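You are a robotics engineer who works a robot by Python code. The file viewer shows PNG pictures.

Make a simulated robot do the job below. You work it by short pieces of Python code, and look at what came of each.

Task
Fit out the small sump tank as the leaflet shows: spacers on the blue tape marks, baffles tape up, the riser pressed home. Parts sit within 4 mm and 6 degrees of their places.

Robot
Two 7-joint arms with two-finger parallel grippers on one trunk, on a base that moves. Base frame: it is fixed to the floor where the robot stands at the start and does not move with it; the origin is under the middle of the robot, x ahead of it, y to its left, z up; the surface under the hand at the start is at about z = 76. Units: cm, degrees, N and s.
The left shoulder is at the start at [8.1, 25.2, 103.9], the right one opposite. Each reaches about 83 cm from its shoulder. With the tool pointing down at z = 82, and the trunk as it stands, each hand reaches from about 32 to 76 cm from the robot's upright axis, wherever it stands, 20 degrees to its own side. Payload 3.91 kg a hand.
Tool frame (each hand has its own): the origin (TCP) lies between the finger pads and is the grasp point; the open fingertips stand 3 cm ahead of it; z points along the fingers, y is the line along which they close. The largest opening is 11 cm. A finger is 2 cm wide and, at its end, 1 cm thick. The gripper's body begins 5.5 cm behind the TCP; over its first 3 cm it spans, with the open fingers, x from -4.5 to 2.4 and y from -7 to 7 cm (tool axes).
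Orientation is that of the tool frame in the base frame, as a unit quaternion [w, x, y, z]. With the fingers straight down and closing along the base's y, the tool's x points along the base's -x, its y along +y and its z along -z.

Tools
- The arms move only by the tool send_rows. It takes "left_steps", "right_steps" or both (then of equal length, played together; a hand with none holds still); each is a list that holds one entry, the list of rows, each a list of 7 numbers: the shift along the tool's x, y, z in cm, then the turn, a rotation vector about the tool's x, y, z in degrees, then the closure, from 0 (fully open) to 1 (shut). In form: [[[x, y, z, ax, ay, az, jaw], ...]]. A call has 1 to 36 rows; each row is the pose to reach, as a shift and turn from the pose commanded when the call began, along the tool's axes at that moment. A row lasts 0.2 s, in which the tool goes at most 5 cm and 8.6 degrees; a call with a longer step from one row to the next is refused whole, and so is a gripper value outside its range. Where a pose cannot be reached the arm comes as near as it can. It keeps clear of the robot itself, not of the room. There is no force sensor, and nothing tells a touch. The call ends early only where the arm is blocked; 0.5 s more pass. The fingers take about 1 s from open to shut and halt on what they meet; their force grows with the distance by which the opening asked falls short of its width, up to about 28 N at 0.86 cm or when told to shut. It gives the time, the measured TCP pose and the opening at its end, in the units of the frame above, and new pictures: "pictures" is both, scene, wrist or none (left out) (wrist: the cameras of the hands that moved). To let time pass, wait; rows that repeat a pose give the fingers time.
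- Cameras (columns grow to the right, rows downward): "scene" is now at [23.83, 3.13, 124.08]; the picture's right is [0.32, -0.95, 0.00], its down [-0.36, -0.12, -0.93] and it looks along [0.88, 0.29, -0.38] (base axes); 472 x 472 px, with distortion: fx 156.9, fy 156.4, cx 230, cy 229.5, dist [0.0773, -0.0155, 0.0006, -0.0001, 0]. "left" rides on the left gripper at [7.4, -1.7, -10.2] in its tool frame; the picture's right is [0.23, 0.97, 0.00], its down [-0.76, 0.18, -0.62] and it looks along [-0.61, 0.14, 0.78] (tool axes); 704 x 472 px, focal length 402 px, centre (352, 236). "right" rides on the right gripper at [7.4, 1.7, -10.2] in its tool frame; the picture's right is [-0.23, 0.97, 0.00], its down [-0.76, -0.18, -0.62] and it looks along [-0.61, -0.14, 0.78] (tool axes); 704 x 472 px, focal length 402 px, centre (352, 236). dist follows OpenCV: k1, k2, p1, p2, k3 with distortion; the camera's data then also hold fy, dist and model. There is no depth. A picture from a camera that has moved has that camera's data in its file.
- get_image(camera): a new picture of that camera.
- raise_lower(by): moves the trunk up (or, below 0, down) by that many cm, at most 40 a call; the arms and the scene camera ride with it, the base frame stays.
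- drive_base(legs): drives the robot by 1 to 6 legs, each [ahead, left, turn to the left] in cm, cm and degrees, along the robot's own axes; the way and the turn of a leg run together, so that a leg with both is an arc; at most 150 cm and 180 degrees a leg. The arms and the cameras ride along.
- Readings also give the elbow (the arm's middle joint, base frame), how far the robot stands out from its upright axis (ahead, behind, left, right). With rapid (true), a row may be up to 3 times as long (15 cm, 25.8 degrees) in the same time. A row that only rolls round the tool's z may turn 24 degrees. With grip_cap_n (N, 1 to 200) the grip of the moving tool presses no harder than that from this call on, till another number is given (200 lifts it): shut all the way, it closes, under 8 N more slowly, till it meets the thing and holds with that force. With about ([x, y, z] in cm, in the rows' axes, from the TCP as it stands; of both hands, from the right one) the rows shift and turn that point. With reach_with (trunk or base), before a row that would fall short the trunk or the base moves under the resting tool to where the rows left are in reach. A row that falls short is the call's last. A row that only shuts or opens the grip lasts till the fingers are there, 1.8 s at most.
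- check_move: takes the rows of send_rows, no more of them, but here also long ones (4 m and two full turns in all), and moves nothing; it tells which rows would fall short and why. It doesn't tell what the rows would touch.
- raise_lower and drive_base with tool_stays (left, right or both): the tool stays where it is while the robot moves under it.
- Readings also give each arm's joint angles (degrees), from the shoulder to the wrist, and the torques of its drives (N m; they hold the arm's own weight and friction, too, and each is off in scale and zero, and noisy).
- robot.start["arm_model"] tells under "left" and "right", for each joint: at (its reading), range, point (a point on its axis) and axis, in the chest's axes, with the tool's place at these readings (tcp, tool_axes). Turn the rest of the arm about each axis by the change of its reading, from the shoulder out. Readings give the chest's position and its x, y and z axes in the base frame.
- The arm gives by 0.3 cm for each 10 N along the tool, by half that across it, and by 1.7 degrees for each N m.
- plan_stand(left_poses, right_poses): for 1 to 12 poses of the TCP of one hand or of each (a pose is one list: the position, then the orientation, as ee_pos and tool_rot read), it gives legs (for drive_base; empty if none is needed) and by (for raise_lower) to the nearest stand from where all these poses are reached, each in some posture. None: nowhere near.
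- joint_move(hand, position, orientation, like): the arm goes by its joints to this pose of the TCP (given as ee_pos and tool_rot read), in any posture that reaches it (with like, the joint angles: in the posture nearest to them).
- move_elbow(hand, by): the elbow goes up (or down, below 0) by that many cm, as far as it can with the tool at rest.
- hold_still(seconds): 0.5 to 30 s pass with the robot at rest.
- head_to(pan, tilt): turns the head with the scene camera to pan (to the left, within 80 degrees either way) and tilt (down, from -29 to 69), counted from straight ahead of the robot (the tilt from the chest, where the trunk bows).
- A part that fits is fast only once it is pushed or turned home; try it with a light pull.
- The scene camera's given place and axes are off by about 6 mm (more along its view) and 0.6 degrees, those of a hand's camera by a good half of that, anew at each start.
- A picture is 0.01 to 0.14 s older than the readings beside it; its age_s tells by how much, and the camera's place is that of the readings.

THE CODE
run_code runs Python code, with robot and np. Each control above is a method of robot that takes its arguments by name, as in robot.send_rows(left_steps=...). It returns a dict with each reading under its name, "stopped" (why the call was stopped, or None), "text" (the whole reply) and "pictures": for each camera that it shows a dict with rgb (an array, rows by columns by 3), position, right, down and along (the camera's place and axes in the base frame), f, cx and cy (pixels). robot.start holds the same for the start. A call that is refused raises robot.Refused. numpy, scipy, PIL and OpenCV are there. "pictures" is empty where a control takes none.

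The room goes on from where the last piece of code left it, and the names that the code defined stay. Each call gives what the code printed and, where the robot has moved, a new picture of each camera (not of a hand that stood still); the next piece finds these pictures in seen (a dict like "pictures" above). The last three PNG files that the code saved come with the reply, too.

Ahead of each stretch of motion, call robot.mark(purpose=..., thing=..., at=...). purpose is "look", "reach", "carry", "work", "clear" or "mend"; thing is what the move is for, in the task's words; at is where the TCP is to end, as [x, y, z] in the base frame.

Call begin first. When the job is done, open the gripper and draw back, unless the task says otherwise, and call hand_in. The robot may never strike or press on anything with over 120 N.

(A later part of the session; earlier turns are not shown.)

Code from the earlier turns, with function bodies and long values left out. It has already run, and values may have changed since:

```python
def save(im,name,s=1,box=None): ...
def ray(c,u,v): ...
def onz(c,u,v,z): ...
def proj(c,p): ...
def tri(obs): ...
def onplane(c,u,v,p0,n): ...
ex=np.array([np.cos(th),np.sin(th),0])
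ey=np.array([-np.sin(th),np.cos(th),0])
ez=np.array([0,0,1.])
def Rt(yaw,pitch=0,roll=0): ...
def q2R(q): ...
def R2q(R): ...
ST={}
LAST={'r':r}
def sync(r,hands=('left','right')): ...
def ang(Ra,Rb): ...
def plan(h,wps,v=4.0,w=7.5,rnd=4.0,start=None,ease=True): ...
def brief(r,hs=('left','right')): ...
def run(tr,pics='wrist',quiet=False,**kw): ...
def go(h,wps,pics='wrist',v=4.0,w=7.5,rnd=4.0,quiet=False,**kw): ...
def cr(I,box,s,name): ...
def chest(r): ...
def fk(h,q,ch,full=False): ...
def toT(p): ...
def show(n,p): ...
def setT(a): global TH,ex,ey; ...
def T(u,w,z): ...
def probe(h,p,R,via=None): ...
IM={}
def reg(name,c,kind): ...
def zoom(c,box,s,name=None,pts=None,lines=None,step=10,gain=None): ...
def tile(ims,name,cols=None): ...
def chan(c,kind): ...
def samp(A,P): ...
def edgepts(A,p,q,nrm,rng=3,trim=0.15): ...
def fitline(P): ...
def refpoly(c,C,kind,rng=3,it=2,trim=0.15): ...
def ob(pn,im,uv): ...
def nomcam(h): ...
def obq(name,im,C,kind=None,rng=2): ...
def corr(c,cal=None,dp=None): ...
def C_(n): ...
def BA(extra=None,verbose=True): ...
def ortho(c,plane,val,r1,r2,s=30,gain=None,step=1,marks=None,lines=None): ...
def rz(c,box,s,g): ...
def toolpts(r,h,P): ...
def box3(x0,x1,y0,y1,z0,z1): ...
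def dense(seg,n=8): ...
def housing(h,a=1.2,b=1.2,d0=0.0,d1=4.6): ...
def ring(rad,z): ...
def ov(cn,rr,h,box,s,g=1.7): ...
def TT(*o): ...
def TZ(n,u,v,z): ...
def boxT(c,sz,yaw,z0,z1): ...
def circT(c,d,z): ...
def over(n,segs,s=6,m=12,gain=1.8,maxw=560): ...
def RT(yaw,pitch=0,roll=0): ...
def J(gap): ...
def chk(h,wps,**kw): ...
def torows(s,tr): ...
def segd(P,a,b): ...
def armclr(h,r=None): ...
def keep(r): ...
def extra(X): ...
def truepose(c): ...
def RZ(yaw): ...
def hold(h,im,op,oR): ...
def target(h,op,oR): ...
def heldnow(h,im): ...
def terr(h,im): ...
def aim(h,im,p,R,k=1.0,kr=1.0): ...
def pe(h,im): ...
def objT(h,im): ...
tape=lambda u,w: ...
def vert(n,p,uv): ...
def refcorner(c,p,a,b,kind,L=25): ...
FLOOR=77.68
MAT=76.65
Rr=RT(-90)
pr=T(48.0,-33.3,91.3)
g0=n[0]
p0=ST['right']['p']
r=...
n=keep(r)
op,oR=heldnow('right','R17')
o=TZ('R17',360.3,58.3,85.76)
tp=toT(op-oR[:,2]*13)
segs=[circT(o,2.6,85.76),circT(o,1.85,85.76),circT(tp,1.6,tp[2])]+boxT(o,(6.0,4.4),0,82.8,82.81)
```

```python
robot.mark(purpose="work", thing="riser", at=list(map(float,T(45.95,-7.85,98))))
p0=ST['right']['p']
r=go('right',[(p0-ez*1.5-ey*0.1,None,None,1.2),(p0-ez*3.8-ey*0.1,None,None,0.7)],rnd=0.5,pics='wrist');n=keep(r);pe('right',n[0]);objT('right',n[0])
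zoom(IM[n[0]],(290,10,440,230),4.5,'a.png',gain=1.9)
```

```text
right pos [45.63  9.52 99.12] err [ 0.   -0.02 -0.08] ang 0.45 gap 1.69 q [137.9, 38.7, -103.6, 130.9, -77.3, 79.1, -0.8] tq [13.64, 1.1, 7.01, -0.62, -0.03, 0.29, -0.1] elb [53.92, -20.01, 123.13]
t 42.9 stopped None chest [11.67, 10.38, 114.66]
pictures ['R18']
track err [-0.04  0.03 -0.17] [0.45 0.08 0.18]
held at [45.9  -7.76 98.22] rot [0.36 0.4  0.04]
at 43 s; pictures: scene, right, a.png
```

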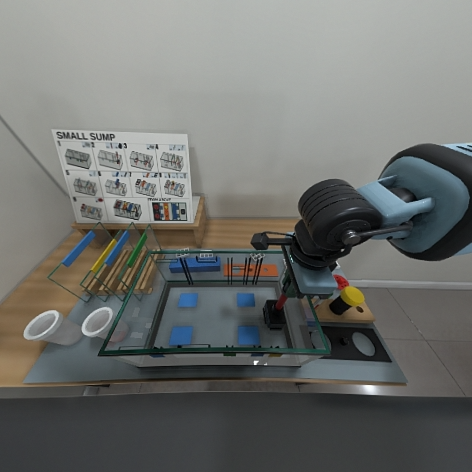

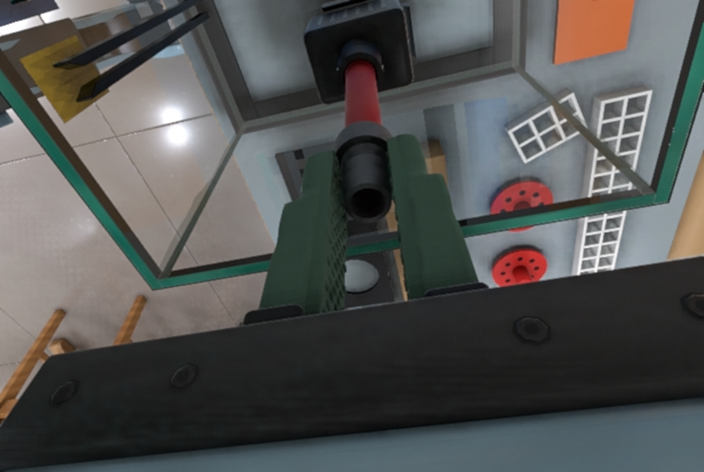

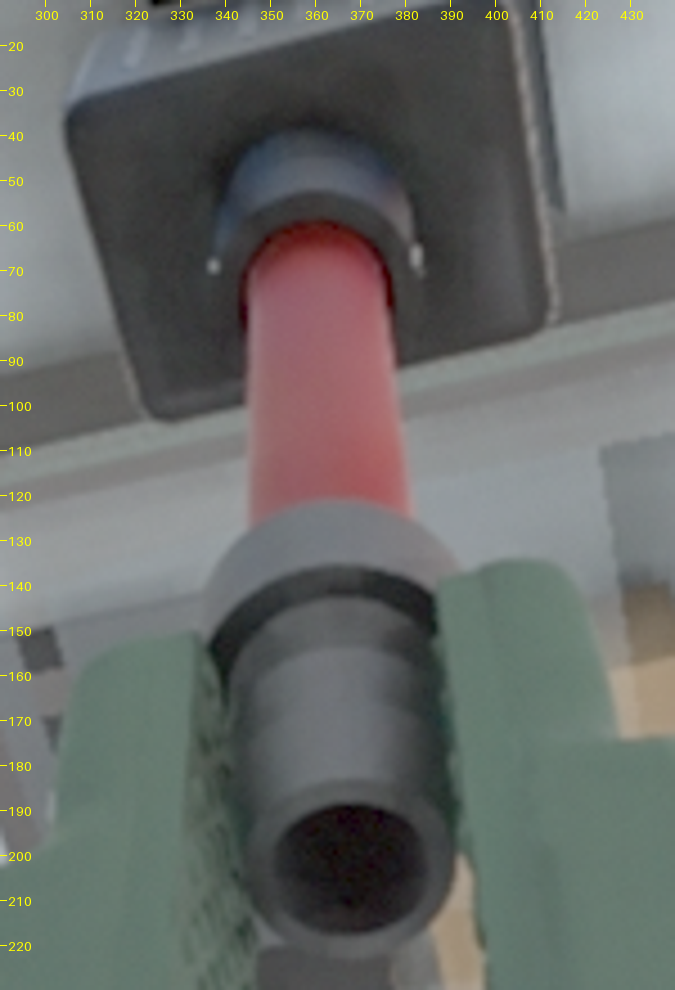

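```python
p0=ST['right']['p']
r=go('right',[(p0-ez*1.7,None)],v=0.45,pics='wrist');n=keep(r);pe('right',n[0]);objT('right',n[0])
zoom(IM[n[0]],(290,10,440,230),3,'a.png',gain=1.9)
```

```text
right pos [45.38  9.63 98.75] err [-0.25  0.09  1.25] ang 0.28 gap 1.72 q [137.2, 38.3, -103.8, 130.8, -78.3, 78.9, -0.4] tq [4.11, -0.85, -0.93, -0.15, -0.88, -0.2, -0.03] elb [53.68, -19.98, 122.75]
t 44.1 stopped None chest [11.32, 10.29, 114.68]
pictures ['R19']
track err [-0.07  0.22  1.1 ] [ 0.37 -0.11  0.04]
held at [45.87 -7.56 97.78] rot [ 0.28  0.2  -0.1 ]
at 44 s; pictures: scene, right, a.png
```

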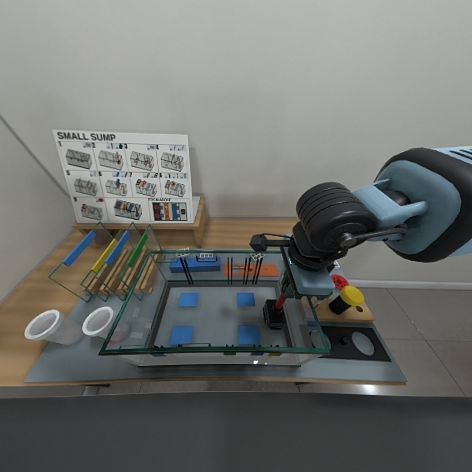

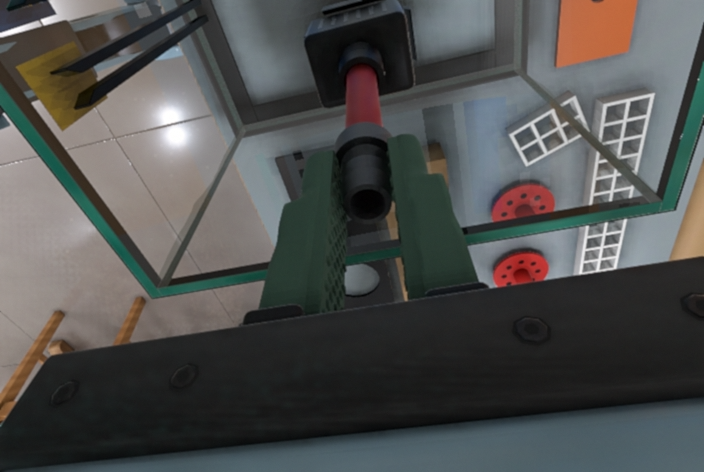

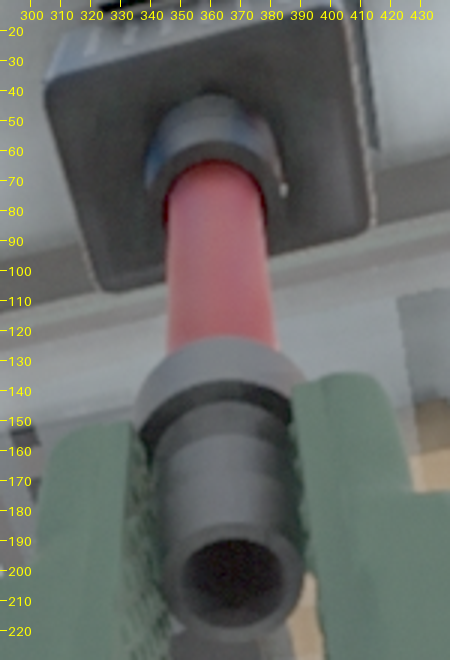

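```python
print('seam',vert('R11',T(69.91+1.3,6.35,83),(380,240)),vert('R11',T(69.91+1.3,6.35,83),(378,209)),vert('R11',T(69.91+1.3,6.35,83),(385,285)))
p0=ST['right']['p']
r=go('right',[(p0+ez*1.9,None)],v=0.6,pics='wrist');n=keep(r);pe('right',n[0]);objT('right',n[0])
tile([zoom(IM[k],(295,0,425,130),4,gain=1.9) for k in ('R18','R19',n[0])],'a.png')
```

```text
seam (np.float64(83.23), np.float64(8.34)) (np.float64(81.83), np.float64(8.19)) (np.float64(84.87), np.float64(10.66))
right pos [45.58  9.52 99.34] err [-0.05 -0.02 -0.06] ang 0.28 gap 1.72 q [139.2, 38.4, -104.0, 130.9, -76.5, 78.8, -0.8] tq [15.1, 0.31, 8.12, -1.73, 0.07, 0.26, -0.12] elb [53.27, -19.74, 123.36]
t 45.6 stopped None chest [11.61, 10.3, 114.58]
pictures ['R20']
track err [ 0.01  0.11 -0.15] [ 0.38 -0.01 -0.04]
held at [45.96 -7.67 98.43] rot [ 0.29  0.31 -0.18]
at 46 s; pictures: scene, right, a.png
```

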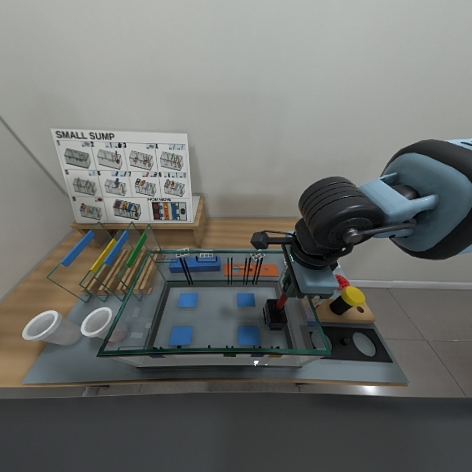

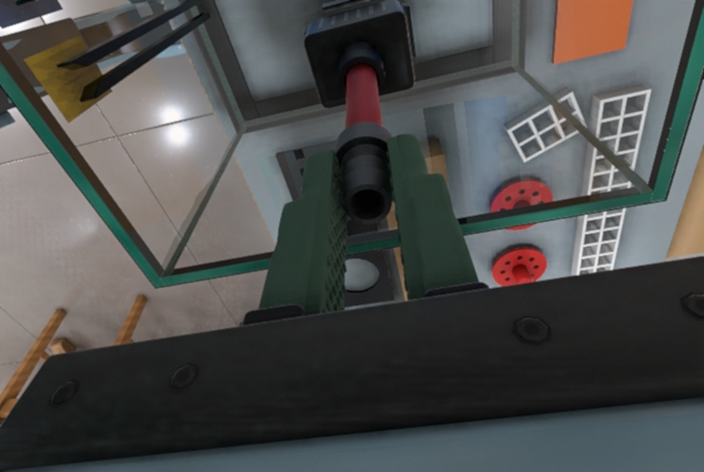

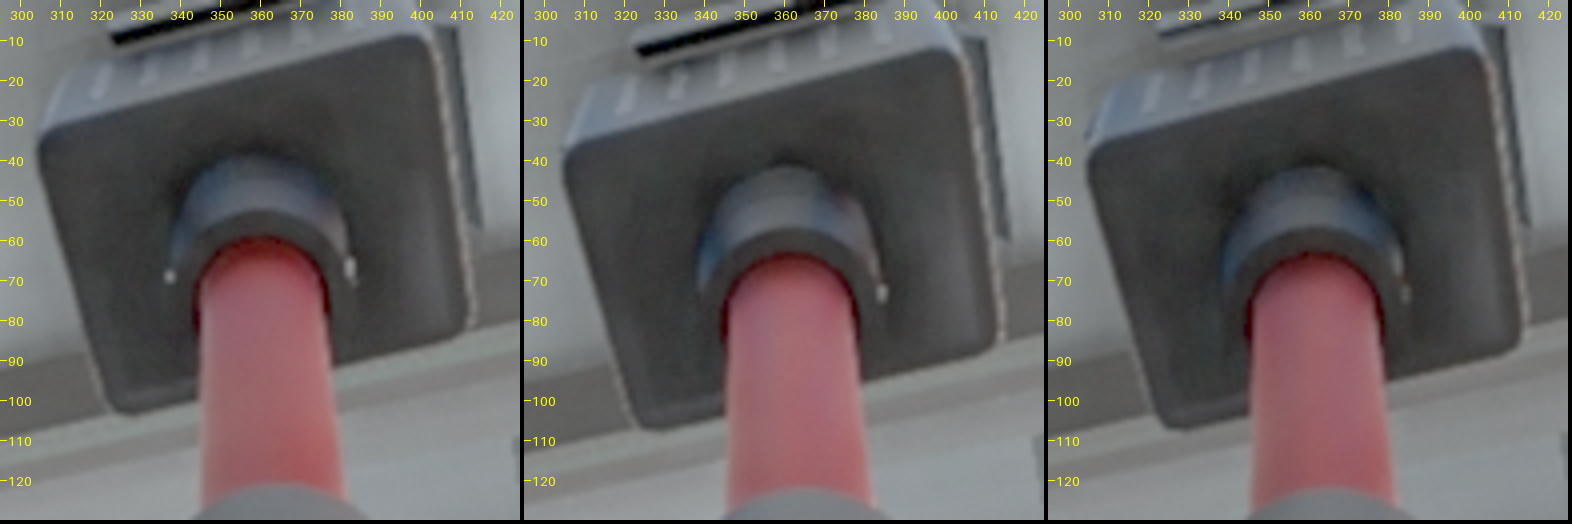

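```python
p0=ST['right']['p']
r=go('right',[(p0-ez*0.62-ey*0.08,None)],v=0.5,pics=None)
robot.mark(purpose="clear", thing="riser", at=list(map(float,p0-ez*0.6)))
r=go('right',[(None,None,J(5))],pics='wrist');n=keep(r)
tile([ortho('R3','z',77.96,(-38,-11),(52,70),30,1.2),ortho('R4','z',77.96,(-38,-11),(52,70),30,1.2)],'a.png')
```

```text
right pos [45.63  9.66 98.76] err [-0.03  0.2  -0.02] ang 0.19 gap 1.72 q [138.6, 38.3, -104.5, 130.9, -77.5, 78.5, -0.6] tq [15.09, 0.7, 7.67, -1.33, -0.02, 0.43, -0.09] elb [53.79, -19.64, 123.23]
t 46.4 stopped None chest [11.6, 10.29, 114.58]
right pos [45.62  9.53 98.72] err [-0.04  0.07 -0.06] ang 0.28 gap 5.0 q [138.6, 38.6, -104.4, 131.0, -77.5, 78.5, -0.8] tq [13.72, 0.74, 7.03, -1.02, -0.07, 0.01, -0.09] elb [53.78, -20.01, 123.09]
t 47.3 stopped None chest [11.59, 10.28, 114.58]
pictures ['R21']
at 47 s; pictures: scene, right, a.png
```

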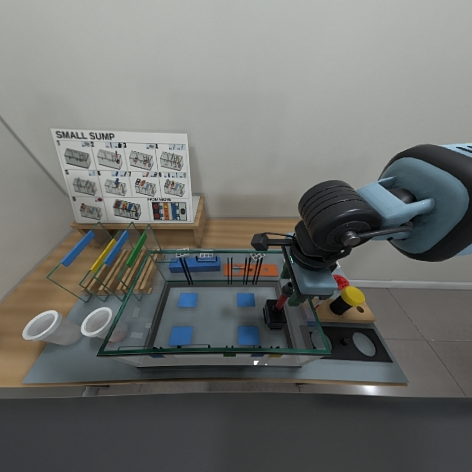

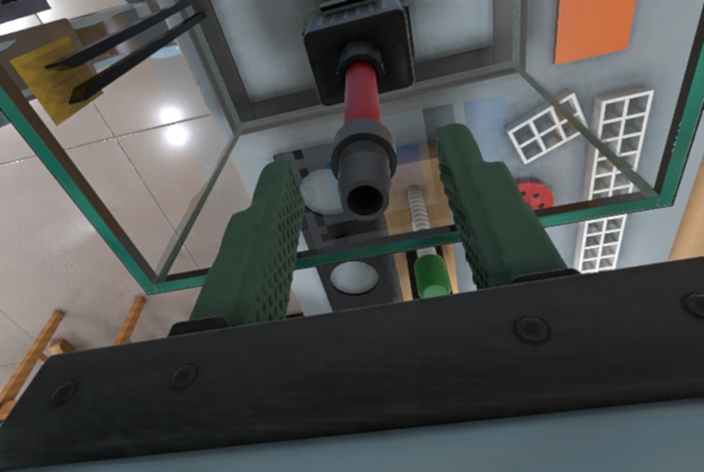

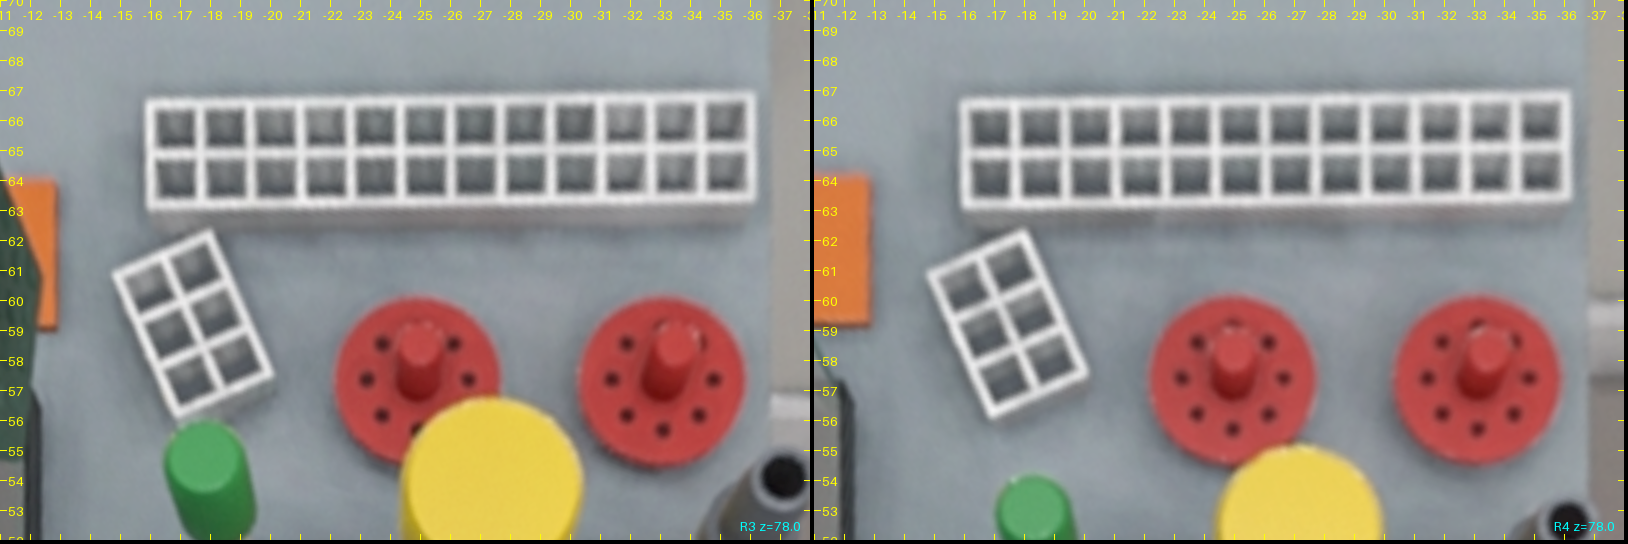

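```python
def tipgrasp(u,w,ztip,yaw,pitch=0,off=0):
    R=RT(yaw,pitch);return T(u,w,ztip)+RT(yaw)[:,0]*off-3*R[:,2],R
pD,RDg=tipgrasp(59.22,-17.43,77.1,-246.3,10,-0.7)
p0=ST['right']['p']
way=[(p0+ez*5,None,J(5.5),3),(T(55,-15,104),RT(-170,3),J(6)),(pD+ez*17,RDg,J(6)),(pD+ez*3.2,RDg,J(6),3)]
chk('right',way+[(pD,RDg)])
robot.mark(purpose="reach", thing="spacer", at=list(map(float,pD)))
r=go('right',way,w=8.2,pics='both');n=keep(r);armclr('right');pe('right',n[1])
def spacer(c,yaw,z=77.96): return boxT(c,(3.6,5.3),yaw,z-1.3,z)
def fingT(p,R,gap):
    out=[]
    for s in (-1,1): out.append(p+np.array([[x,s*(gap/2+y),3] for x,y in [(-1,0),(1,0),(1,1),(-1,1),(-1,0)]])@R.T)
    return out
over(n[1],spacer((59.22,-17.43),-66.3)+fingT(pD,RDg,6),5,50,1.3,1100).save('a.png')
```

```text
right 28 every row is in reach
right pos [61.33  5.65 83.19] err [-0.03  0.04 -0.06] ang 0.53 gap 5.92 q [126.4, 43.2, -123.9, 100.3, -77.1, 57.3, 115.4] tq [16.31, 0.99, 7.53, 0.17, 0.01, -0.11, -0.04] elb [54.51, -22.35, 116.41]
t 53.0 stopped None chest [11.58, 10.29, 114.57]
pictures ['S16', 'R22']
 arm: elbow [ 42. -41. 116.] wrist [ 61. -20. 102.] forearm axis to rim 10.9 TCP [ 59.13 -17.22  83.19]
track err [ 0.04  0.16 -0.14] [-0.06  0.15  0.31]
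at 53 s; pictures: scene, right, a.png
```

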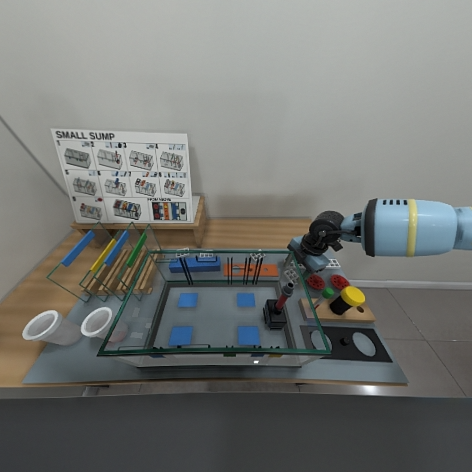

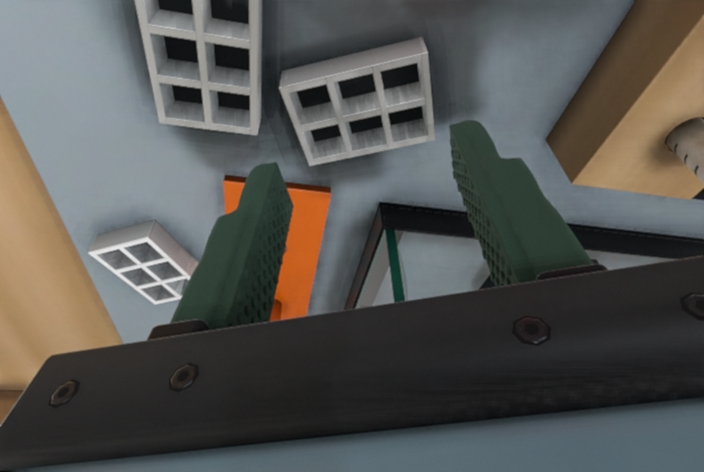

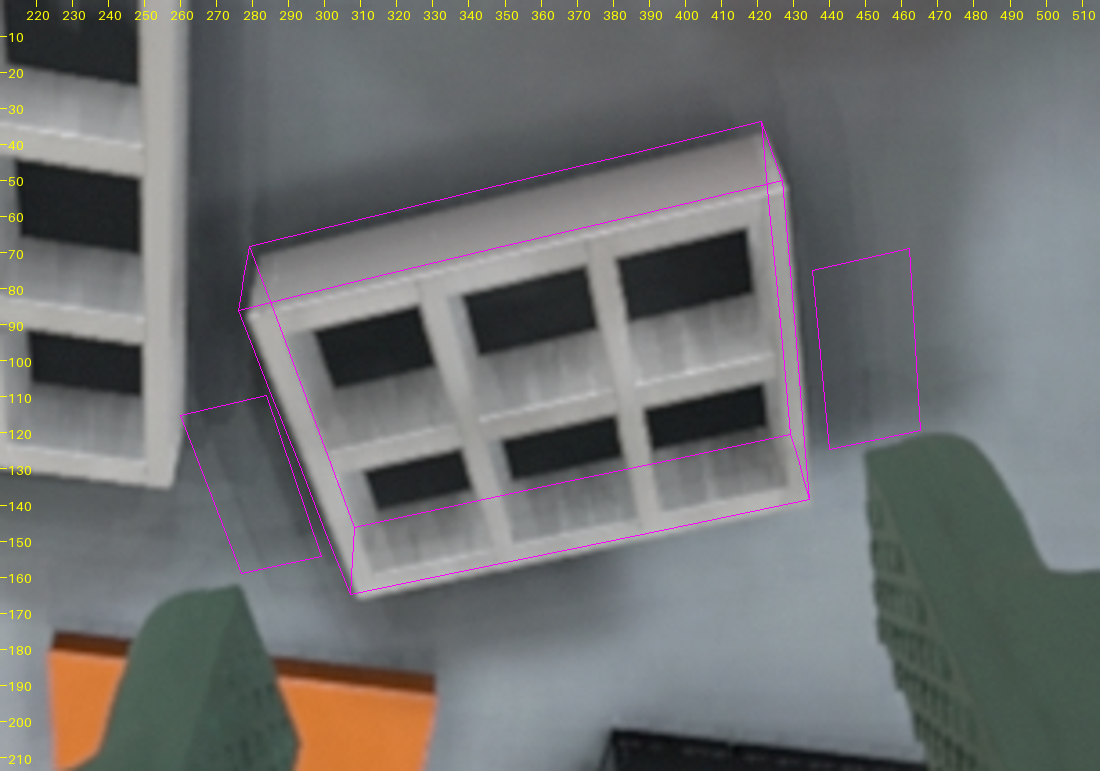

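```python
la=RT(-246.3)[:,1]; la=la*np.sign(la@ex)
r=go('right',[(pD-la*0.13+ez*0.08,RDg,J(5.95))],v=1.3,pics=None,quiet=True)
r=go('right',[(None,None,1.0)],pics='wrist');n=keep(r);pe('right',n[0])
over(n[0],spacer((59.2,-17.4),-66.3),5,40,1.3,900).save('a.png')
```

```text
right pos [61.09  5.49 80.08] err [-0.18 -0.03 -0.05] ang 0.28 gap 5.17 q [122.8, 42.3, -124.5, 98.6, -79.3, 54.4, 115.7] tq [16.47, 0.39, 7.49, 0.38, 0.05, -0.05, -0.05] elb [54.85, -21.51, 114.58]
t 55.4 stopped None chest [11.6, 10.29, 114.57]
pictures ['R23']
track err [-0.14 -0.02 -0.02] [-0.1   0.17 -0.06]
at 55 s; pictures: scene, right, a.png
```

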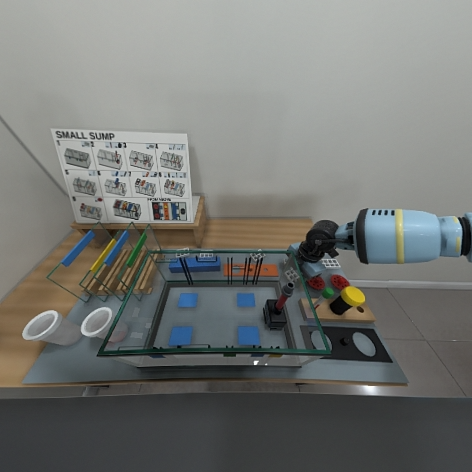

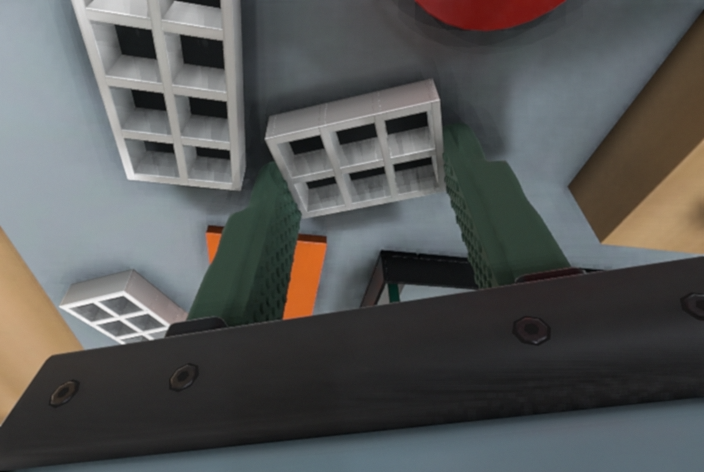

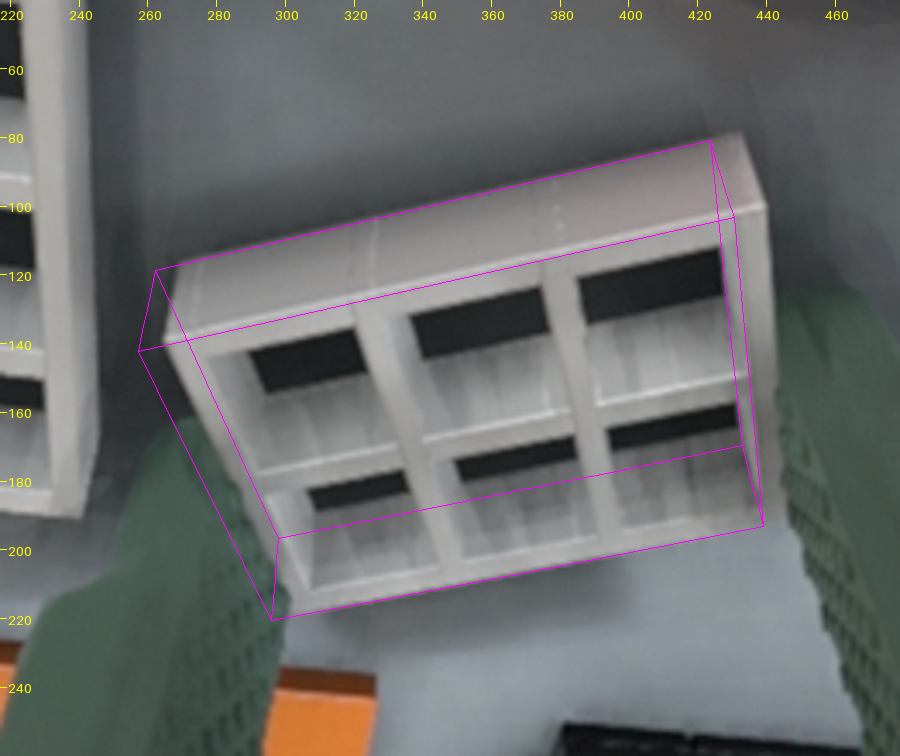

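```python
def quadpose(im,C,z,kind=None):
    C=np.array(C,float)
    if kind: C=refpoly(IM[im],C,kind,3)
    Pq=np.array([TZ(im,u,v,z) for u,v in C]);c=Pq.mean(0)
    e=[Pq[(i+1)%4]-Pq[i] for i in range(4)];a=e[0]-e[2];b=e[1]-e[3]
    if np.linalg.norm(a)<np.linalg.norm(b): a,b=b,a
    yl=np.degrees(np.arctan2(a[1],a[0]))-90;ys=np.degrees(np.arctan2(b[1],b[0]))
    w_=lambda x:(x+90)%180-90
    la_,lb=np.linalg.norm(a)/2,np.linalg.norm(b)/2
    yaw=w_(yl+w_(ys-yl)*lb**2/(la_**2+lb**2))
    print('quad',c,'yaw %.1f'%yaw,'size %.2f %.2f'%(la_,lb));return c,yaw
c,yw=quadpose('R23',[(264.5,139),(440.5,99.5),(444.5,193),(303,218)],77.96)
hold('right','R23',T(c[0],c[1],MAT),RZ(yw))
TAPE={'NR':(41.15,0.17),'FR':(50.73,0.19),'FL':(50.7,19.24),'NL':(41.13,19.22)}
ps,Rs=target('right',T(*TAPE['NR'],FLOOR),RZ(0));print(toT(ps),ang(Rs,RT(-180,10)))
p0=ST['right']['p']
way=[(p0+ez*13,None),(p0+ez*23.5,None),(T(50,-3,104),RT(-205,10)),(ps+ez*21+ex*1.0,Rs),(ps+ez*5+ex*0.3,Rs,None,3)]
chk('right',way+[(ps,Rs)])
robot.mark(purpose="carry", thing="spacer", at=list(map(float,ps)))
r=go('right',way,rnd=3,pics='both');n=keep(r);armclr('right');pe('right',n[1]);objT('right',n[1])
zoom(IM[n[0]],(200,220,400,380),5,'a.png',gain=1.7)
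```

```text
quad [ 58.98 -17.54  77.96] yaw -66.9 size 5.26 3.64
in hand [ 0.81 -0.02  3.38]
[40.94  0.16 81.14] 0.5624223025802815
right 22 every row is in reach
right pos [38.04 15.26 86.08] err [-0.27 -0.   -0.06] ang 0.14 gap 5.17 q [128.2, 17.3, -117.5, 123.6, -83.4, 62.0, 99.7] tq [14.82, 1.57, 6.74, 0.64, 0.03, -0.05, -0.04] elb [55.26, -7.03, 118.4]
t 60.0 stopped None chest [11.62, 10.33, 114.31]
pictures ['S17', 'R24']
 arm: elbow [ 49. -27. 118.] wrist [ 45.   0. 105.] forearm axis to rim 13.3 TCP [40.99  0.26 86.08]
track err [-0.12  0.14 -0.16] [ 0.11 -0.22 -0.24]
held at [41.34  0.32 82.52] rot [ 0.11 -0.22 -0.24]
at 60 s; pictures: scene, right, a.png
```

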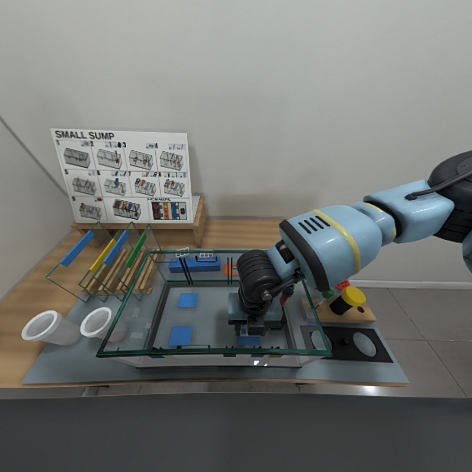

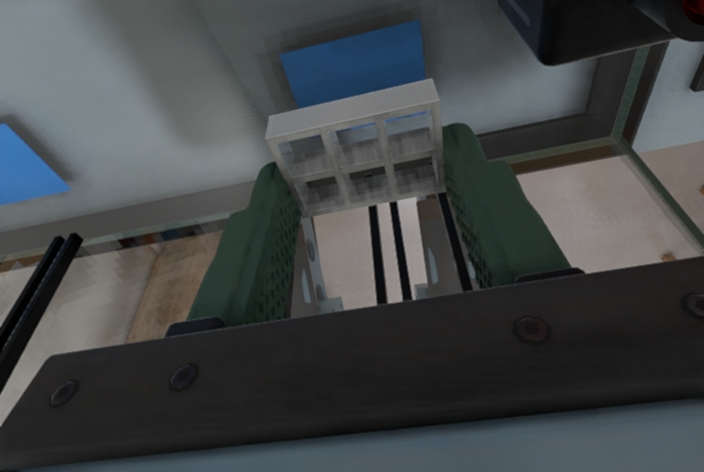

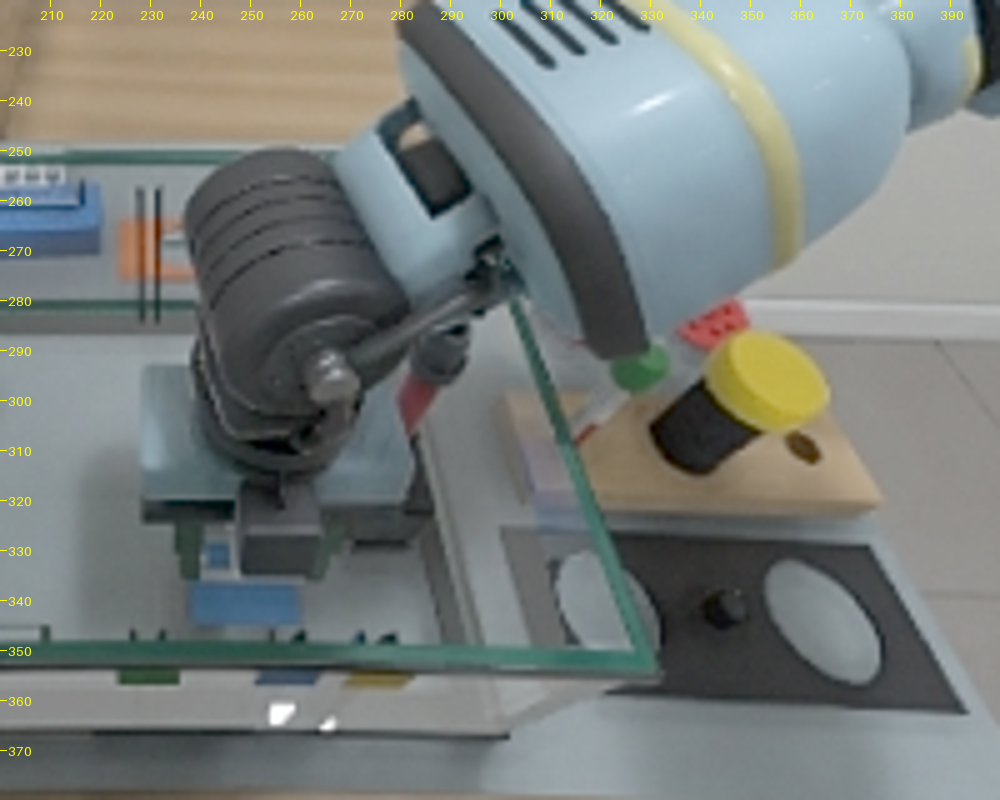

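```python
def fore(h,r):
    q=list(r[h+'_joint angles']);p,R,pts=fk(h,q,chest(r),True)
    a=pts[4]-pts[5];a/=np.linalg.norm(a);j6=np.cross(a,R[:,2]);j6/=np.linalg.norm(j6);return pts[5],a,j6,np.cross(a,j6)
def foresegs(h,r):
    wc,a,b,c=fore(h,r);t=np.linspace(0,2*np.pi,33)[:,None]
    S=[wc+a*s+rad*(np.cos(t)*b+np.sin(t)*c) for s,rad in [(7.5,4.8),(14,4.8)]]
    S+=[wc+b*s+3.2*(np.cos(t)*a+np.sin(t)*c) for s in (-3.3,3.3)]
    return S+[np.array([wc,wc+a*20])]
tile([over(k,foresegs('right',IM[k]['r']),4,25,1.5,620) for k in ('S17','S16','S15')],'a.png')
wc,a,b,c=fore('right',LAST['r']);RT_=T(45.9,-7.68,97.8)
print(toT(wc),toT(a),np.degrees(np.arcsin(a[2])))
d=RT_-(wc-ez*5);print('along',d@a,'side',d@b,'below',d@c)
```

```text
[ 44.53   0.33 104.73] [ 0.23 -0.87  0.44] 25.937640123463968
along 6.430644158536932 side 0.2712070546432923 below -5.321984778749642
at 60 s; pictures: a.png
```

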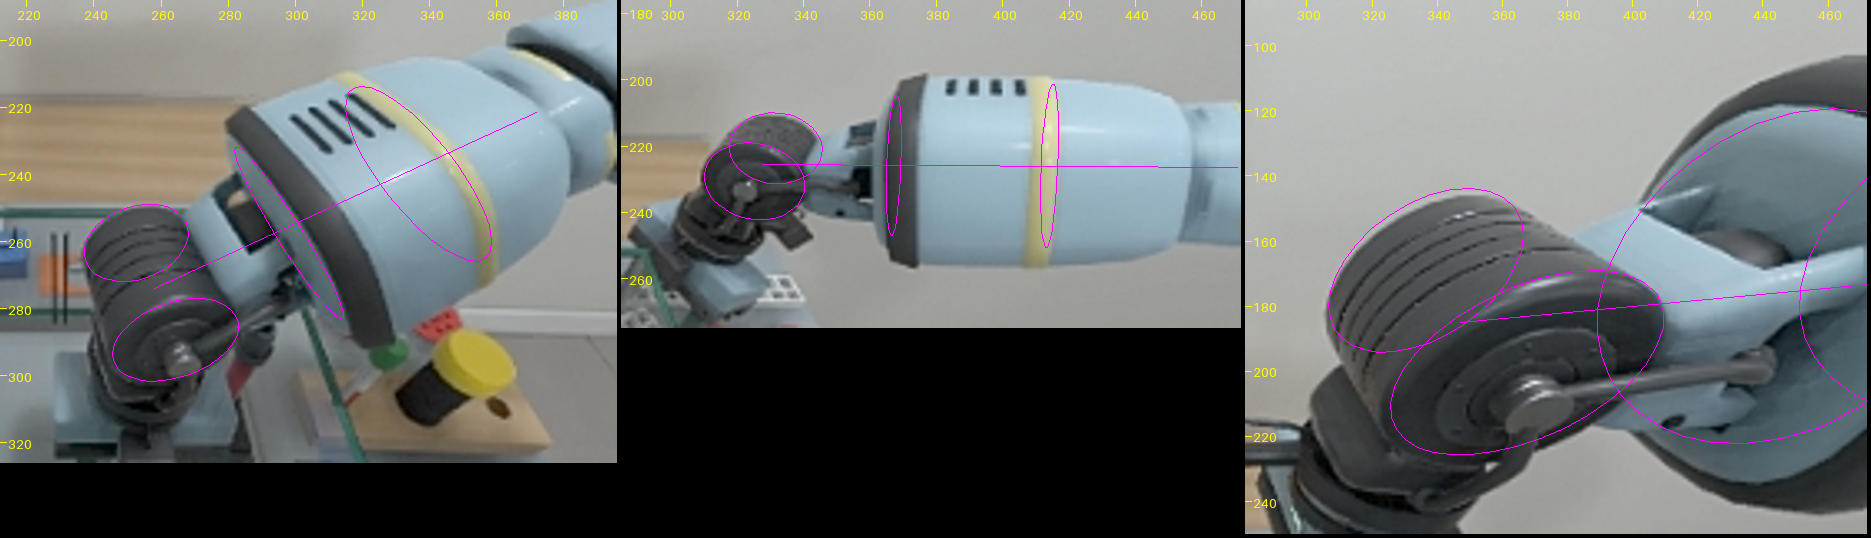

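```python
def riserclr(h='right',dz=0):
    wc,a,b,c=fore(h,LAST['r']);d=RT_-(wc-ez*dz)
    al=d@a+0.7;rad=np.hypot(d@b,d@c)-0.5
    print(' riser: along %.1f radial %.1f'%(al,rad),'gap to sleeve %.1f'%np.hypot(max(0,7-al),max(0,rad-5.9)),'slope %.0f'%np.degrees(np.arcsin(a[2])))
r=robot.move_elbow(hand='right',by=7);LAST['r']=r;brief(r,['right']);riserclr(dz=5)
c=robot.get_image(camera='right');k=keep(c)[0];pe('right',k);objT('right',k)
q1=refcorner(IM[k],(281,53),(421,21),(298,106),'blue');q2=refcorner(IM[k],(421,21),(281,53),(426,78),'blue')
print('tape far corners',TZ(k,*q1,FLOOR+.01),TZ(k,*q2,FLOOR+.01))
```

```text
right pos [38.02 15.27 86.1 ] err [-0.29  0.01 -0.04] ang 0.34 gap 5.17 q [138.8, 9.4, -129.3, 123.1, -75.4, 47.4, 96.0] tq [14.25, 3.04, 5.98, -0.41, 0.11, 0.02, -0.07] elb [52.76, -3.7, 124.8]
t 60.9 stopped None chest [11.35, 10.24, 114.86]
 riser: along 5.6 radial 6.4 gap to sleeve 1.5 slope 41
pictures ['R25']
track err [-0.08  0.16 -0.11] [ 0.05 -0.23  0.25]
held at [41.38  0.33 82.57] rot [ 0.04 -0.23  0.25]
tape far corners [43.04  3.14 77.69] [43.05 -2.66 77.69]
at 61 s; pictures: scene
```

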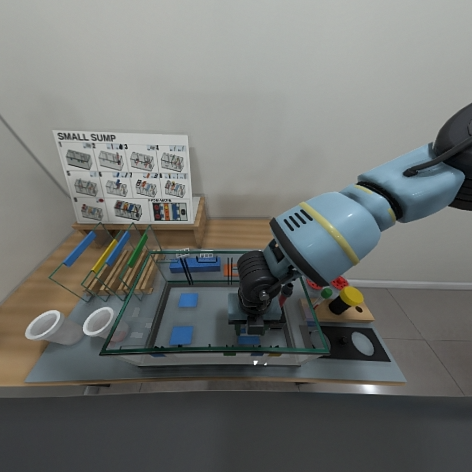

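```python
p0=ST['right']['p']
r=go('right',[(p0-ex*0.4-ey*0.09-ez*2.5,None,None,1.6),(p0-ex*0.4-ey*0.09-ez*4.8,None,None,0.9)],rnd=1,pics='wrist');k=keep(r)[0];pe('right',k);objT('right',k);riserclr()
ortho(k,'z',FLOOR,(-5,5),(37,46),70,1.7).save('a.png')
```

```text
right pos [37.95 15.07 81.27] err [-0.02  0.04 -0.07] ang 0.36 gap 5.17 q [132.5, 8.3, -131.7, 121.1, -83.6, 46.2, 100.0] tq [15.3, 2.81, 5.91, 0.47, -0.01, -0.04, -0.05] elb [53.51, -2.76, 120.66]
t 62.4 stopped None chest [11.65, 10.27, 114.49]
pictures ['R26']
track err [-0.03  0.19 -0.08] [ 0.13 -0.17  0.26]
held at [41.03  0.28 77.8 ] rot [ 0.13 -0.17  0.26]
 riser: along 5.2 radial 6.5 gap to sleeve 1.9 slope 41
at 62 s; pictures: scene, right, a.png
```

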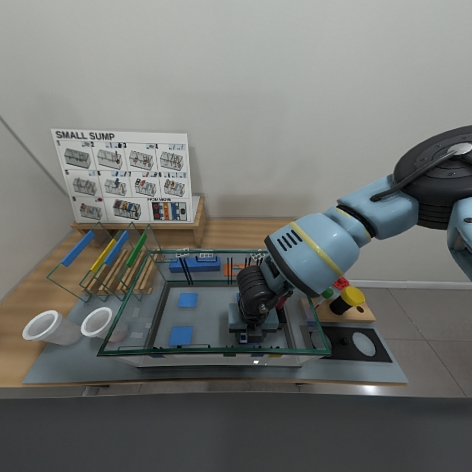

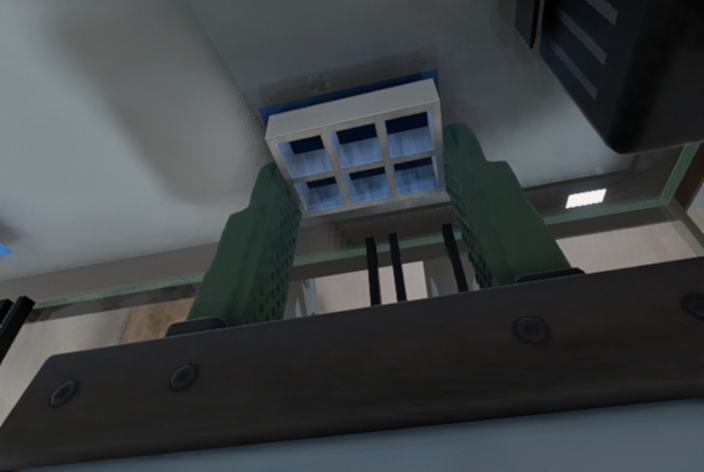

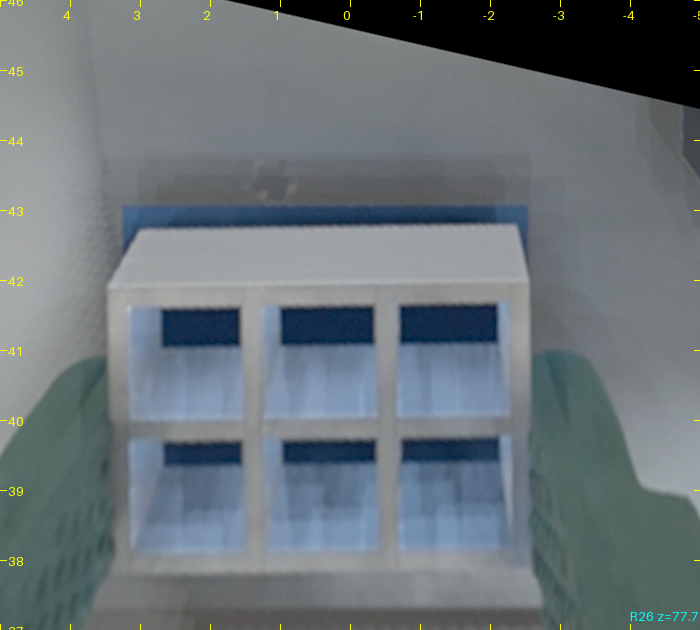

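```python
p0=ST['right']['p']
r=go('right',[(p0-ez*0.15+ey*0.04,None)],v=0.5,pics=None,quiet=True)
robot.mark(purpose="clear", thing="spacer", at=list(map(float,p0+ez*20)))
r=go('right',[(None,None,J(6.3))],pics=None,quiet=True)
pC,RCg=tipgrasp(68.49,-5.85,77.1,28.3-180,10,-0.7)
robot.mark(purpose="reach", thing="spacer", at=list(map(float,pC)))
way=[(p0+ez*3,None,None,2),(p0+ez*21+ex*1,None),(pC+ez*22-ex*2,RCg),(pC+ez*3.2,RCg,J(6.5),3.5)]
r=go('right',way,rnd=3.5,pics='both');n=keep(r);armclr('right');pe('right',n[1])
tile([over(n[1],spacer((68.49,-5.85),28.3)+fingT(pC,RCg,6.5),5,30,1.3,800),ortho(n[0],'z',FLOOR+1.3,(-12,6),(35,56),30,1.5)],'a.png')
```

```text
right pos [65.74 19.58 83.29] err [-0.01  0.06  0.04] ang 0.16 gap 6.42 q [118.9, 10.3, -119.2, 60.9, -69.6, 75.8, 17.2] tq [21.47, 1.85, 6.01, -1.59, -0.1, 0.06, -0.06] elb [55.01, -3.41, 113.47]
t 68.5 stopped None chest [11.59, 10.33, 114.67]
pictures ['S18', 'R27']
 arm: elbow [ 50. -23. 114.] wrist [ 71.  -4. 102.] forearm axis to rim 13.0 TCP [68.34 -5.88 83.29]
track err [-0.03  0.08 -0.1 ] [ 0.11  0.12 -0.05]
at 68 s; pictures: scene, right, a.png
```

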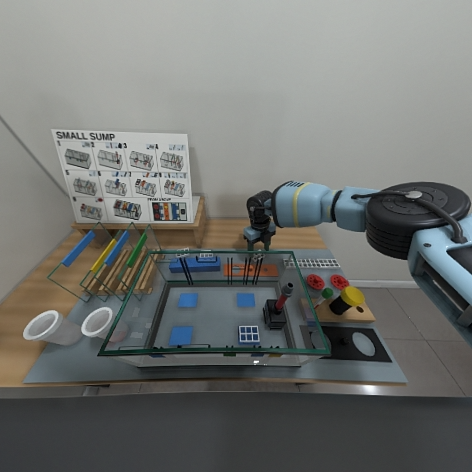

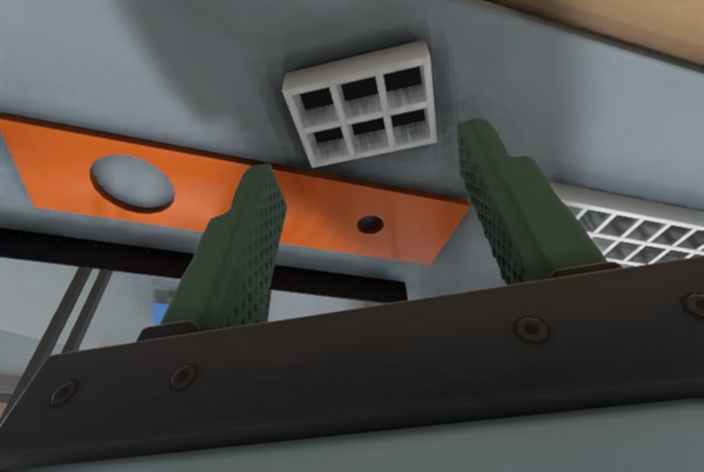

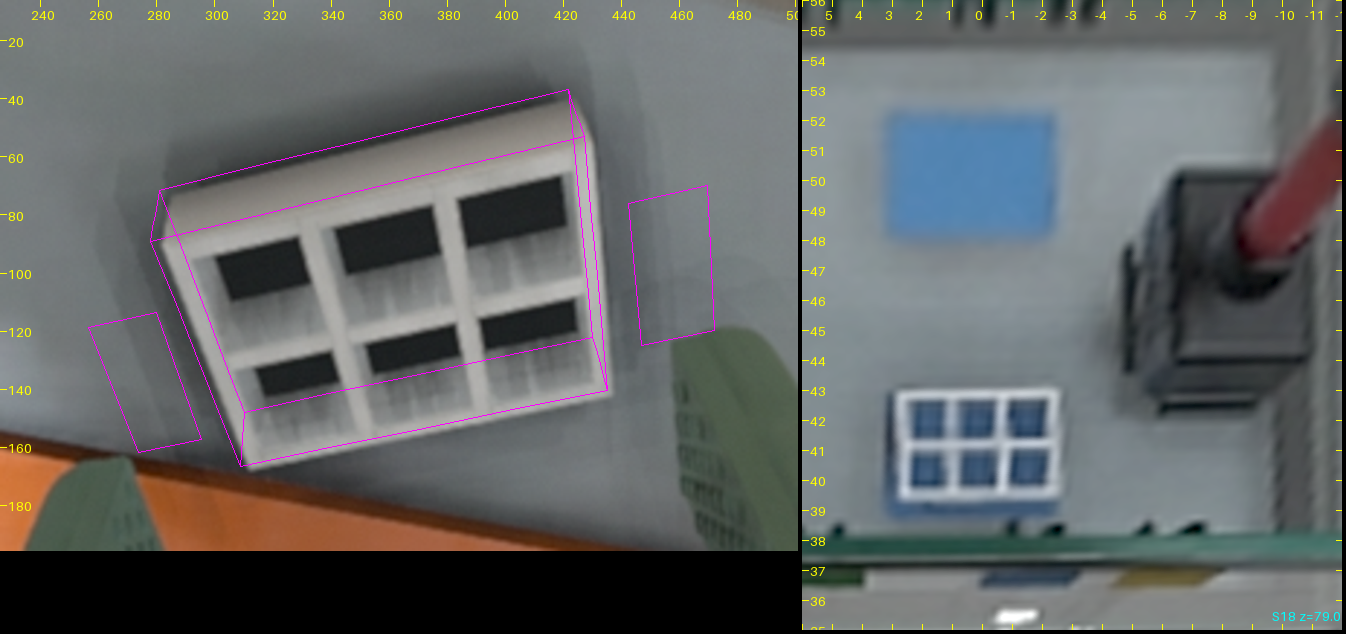

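```python
r=go('right',[(pC-ey*0.12+ez*0.05,RCg,J(6.3))],v=1.5,pics=None,quiet=True)
r=go('right',[(None,None,1.0)],pics='wrist');k=keep(r)[0];pe('right',k)
c,yw=quadpose(k,refpoly(IM[k],[(265.5,139),(440.5,99.5),(444.5,193),(303,218)],'white',4),77.96)
over(k,spacer(c,yw),3,20,1.3,600).save('a.png')
```

```text
right pos [65.75 19.34 80.03] err [-0.05 -0.07 -0.07] ang 0.29 gap 5.14 q [115.5, 9.3, -119.8, 58.2, -70.9, 73.7, 16.4] tq [21.16, 1.13, 5.94, -1.54, -0.01, 0.2, -0.05] elb [54.53, -2.64, 111.01]
t 71.2 stopped None chest [11.6, 10.33, 114.66]
pictures ['R28']
track err [-0.09  0.09 -0.06] [ 0.07 -0.11 -0.05]
quad [68.41 -5.86 77.96] yaw 28.1 size 5.26 3.67
at 71 s; pictures: scene, right, a.png
```

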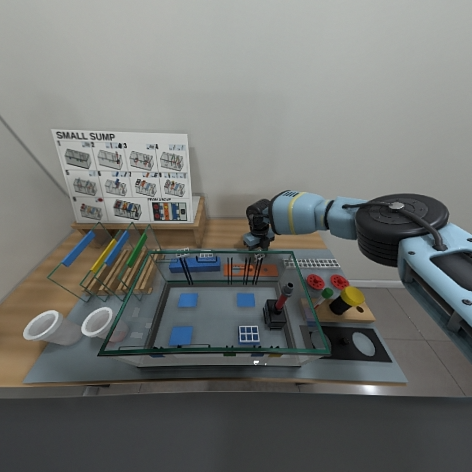

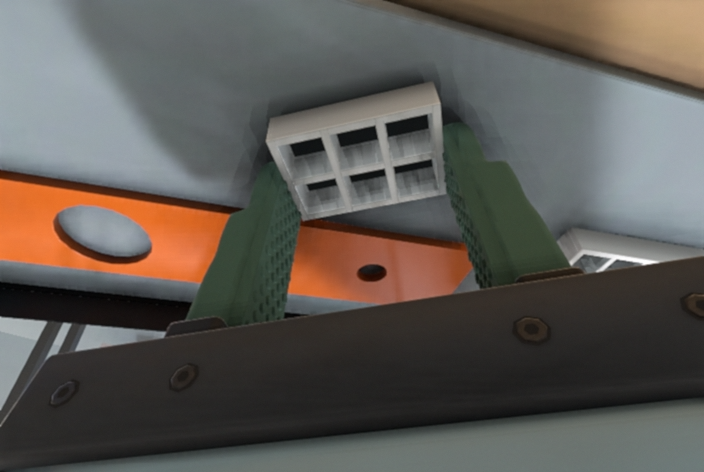

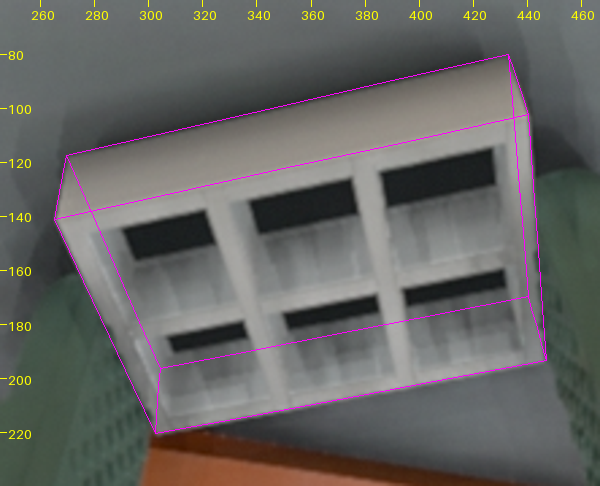

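```python
hold('right',k,T(c[0],c[1],MAT),RZ(yw))
ps,Rs=target('right',T(*TAPE['FR'],FLOOR),RZ(180));print(toT(ps),ang(Rs,RT(0,10)))
p0=ST['right']['p']
way=[(p0+ez*11,None),(p0+ez*23-ex*2,RT(-105,10)),(ps+ez*21.5-ex*0.8+ey*0.5,RT(-8,10)),(ps+ez*15-ex*0.6,Rs),(ps+ez*5-ex*0.2,Rs,None,3)]
chk('right',way+[(ps,Rs)])
robot.mark(purpose="carry", thing="spacer", at=list(map(float,ps)))
r=go('right',way,rnd=3,w=8.2,pics='wrist');k=keep(r)[0];armclr('right');pe('right',k);objT('right',k);riserclr(dz=5)
```

```text
in hand [ 0.77 -0.01  3.31]
[50.92  0.2  81.07] 0.1699932892166392
right 29 every row is in reach
right pos [47.08 18.71 86.06] err [-0.04 -0.07 -0.01] ang 0.3 gap 5.14 q [123.2, 20.2, -113.3, 118.5, -105.1, 70.1, -78.1] tq [15.87, 2.14, 7.47, 1.05, -0.21, -0.03, -0.04] elb [55.2, -8.67, 116.08]
t 76.8 stopped None chest [11.59, 10.32, 114.71]
pictures ['R29']
 arm: elbow [ 49. -29. 116.] wrist [ 48.   0. 105.] forearm axis to rim 12.9 TCP [50.66  0.15 86.06]
track err [-0.02  0.07  0.04] [ 0.34  0.27 -0.08]
held at [50.49  0.28 82.72] rot [ -0.34  -0.27 179.93]
 riser: along 6.9 radial 4.8 gap to sleeve 0.1 slope 21
at 77 s; pictures: scene, right
```

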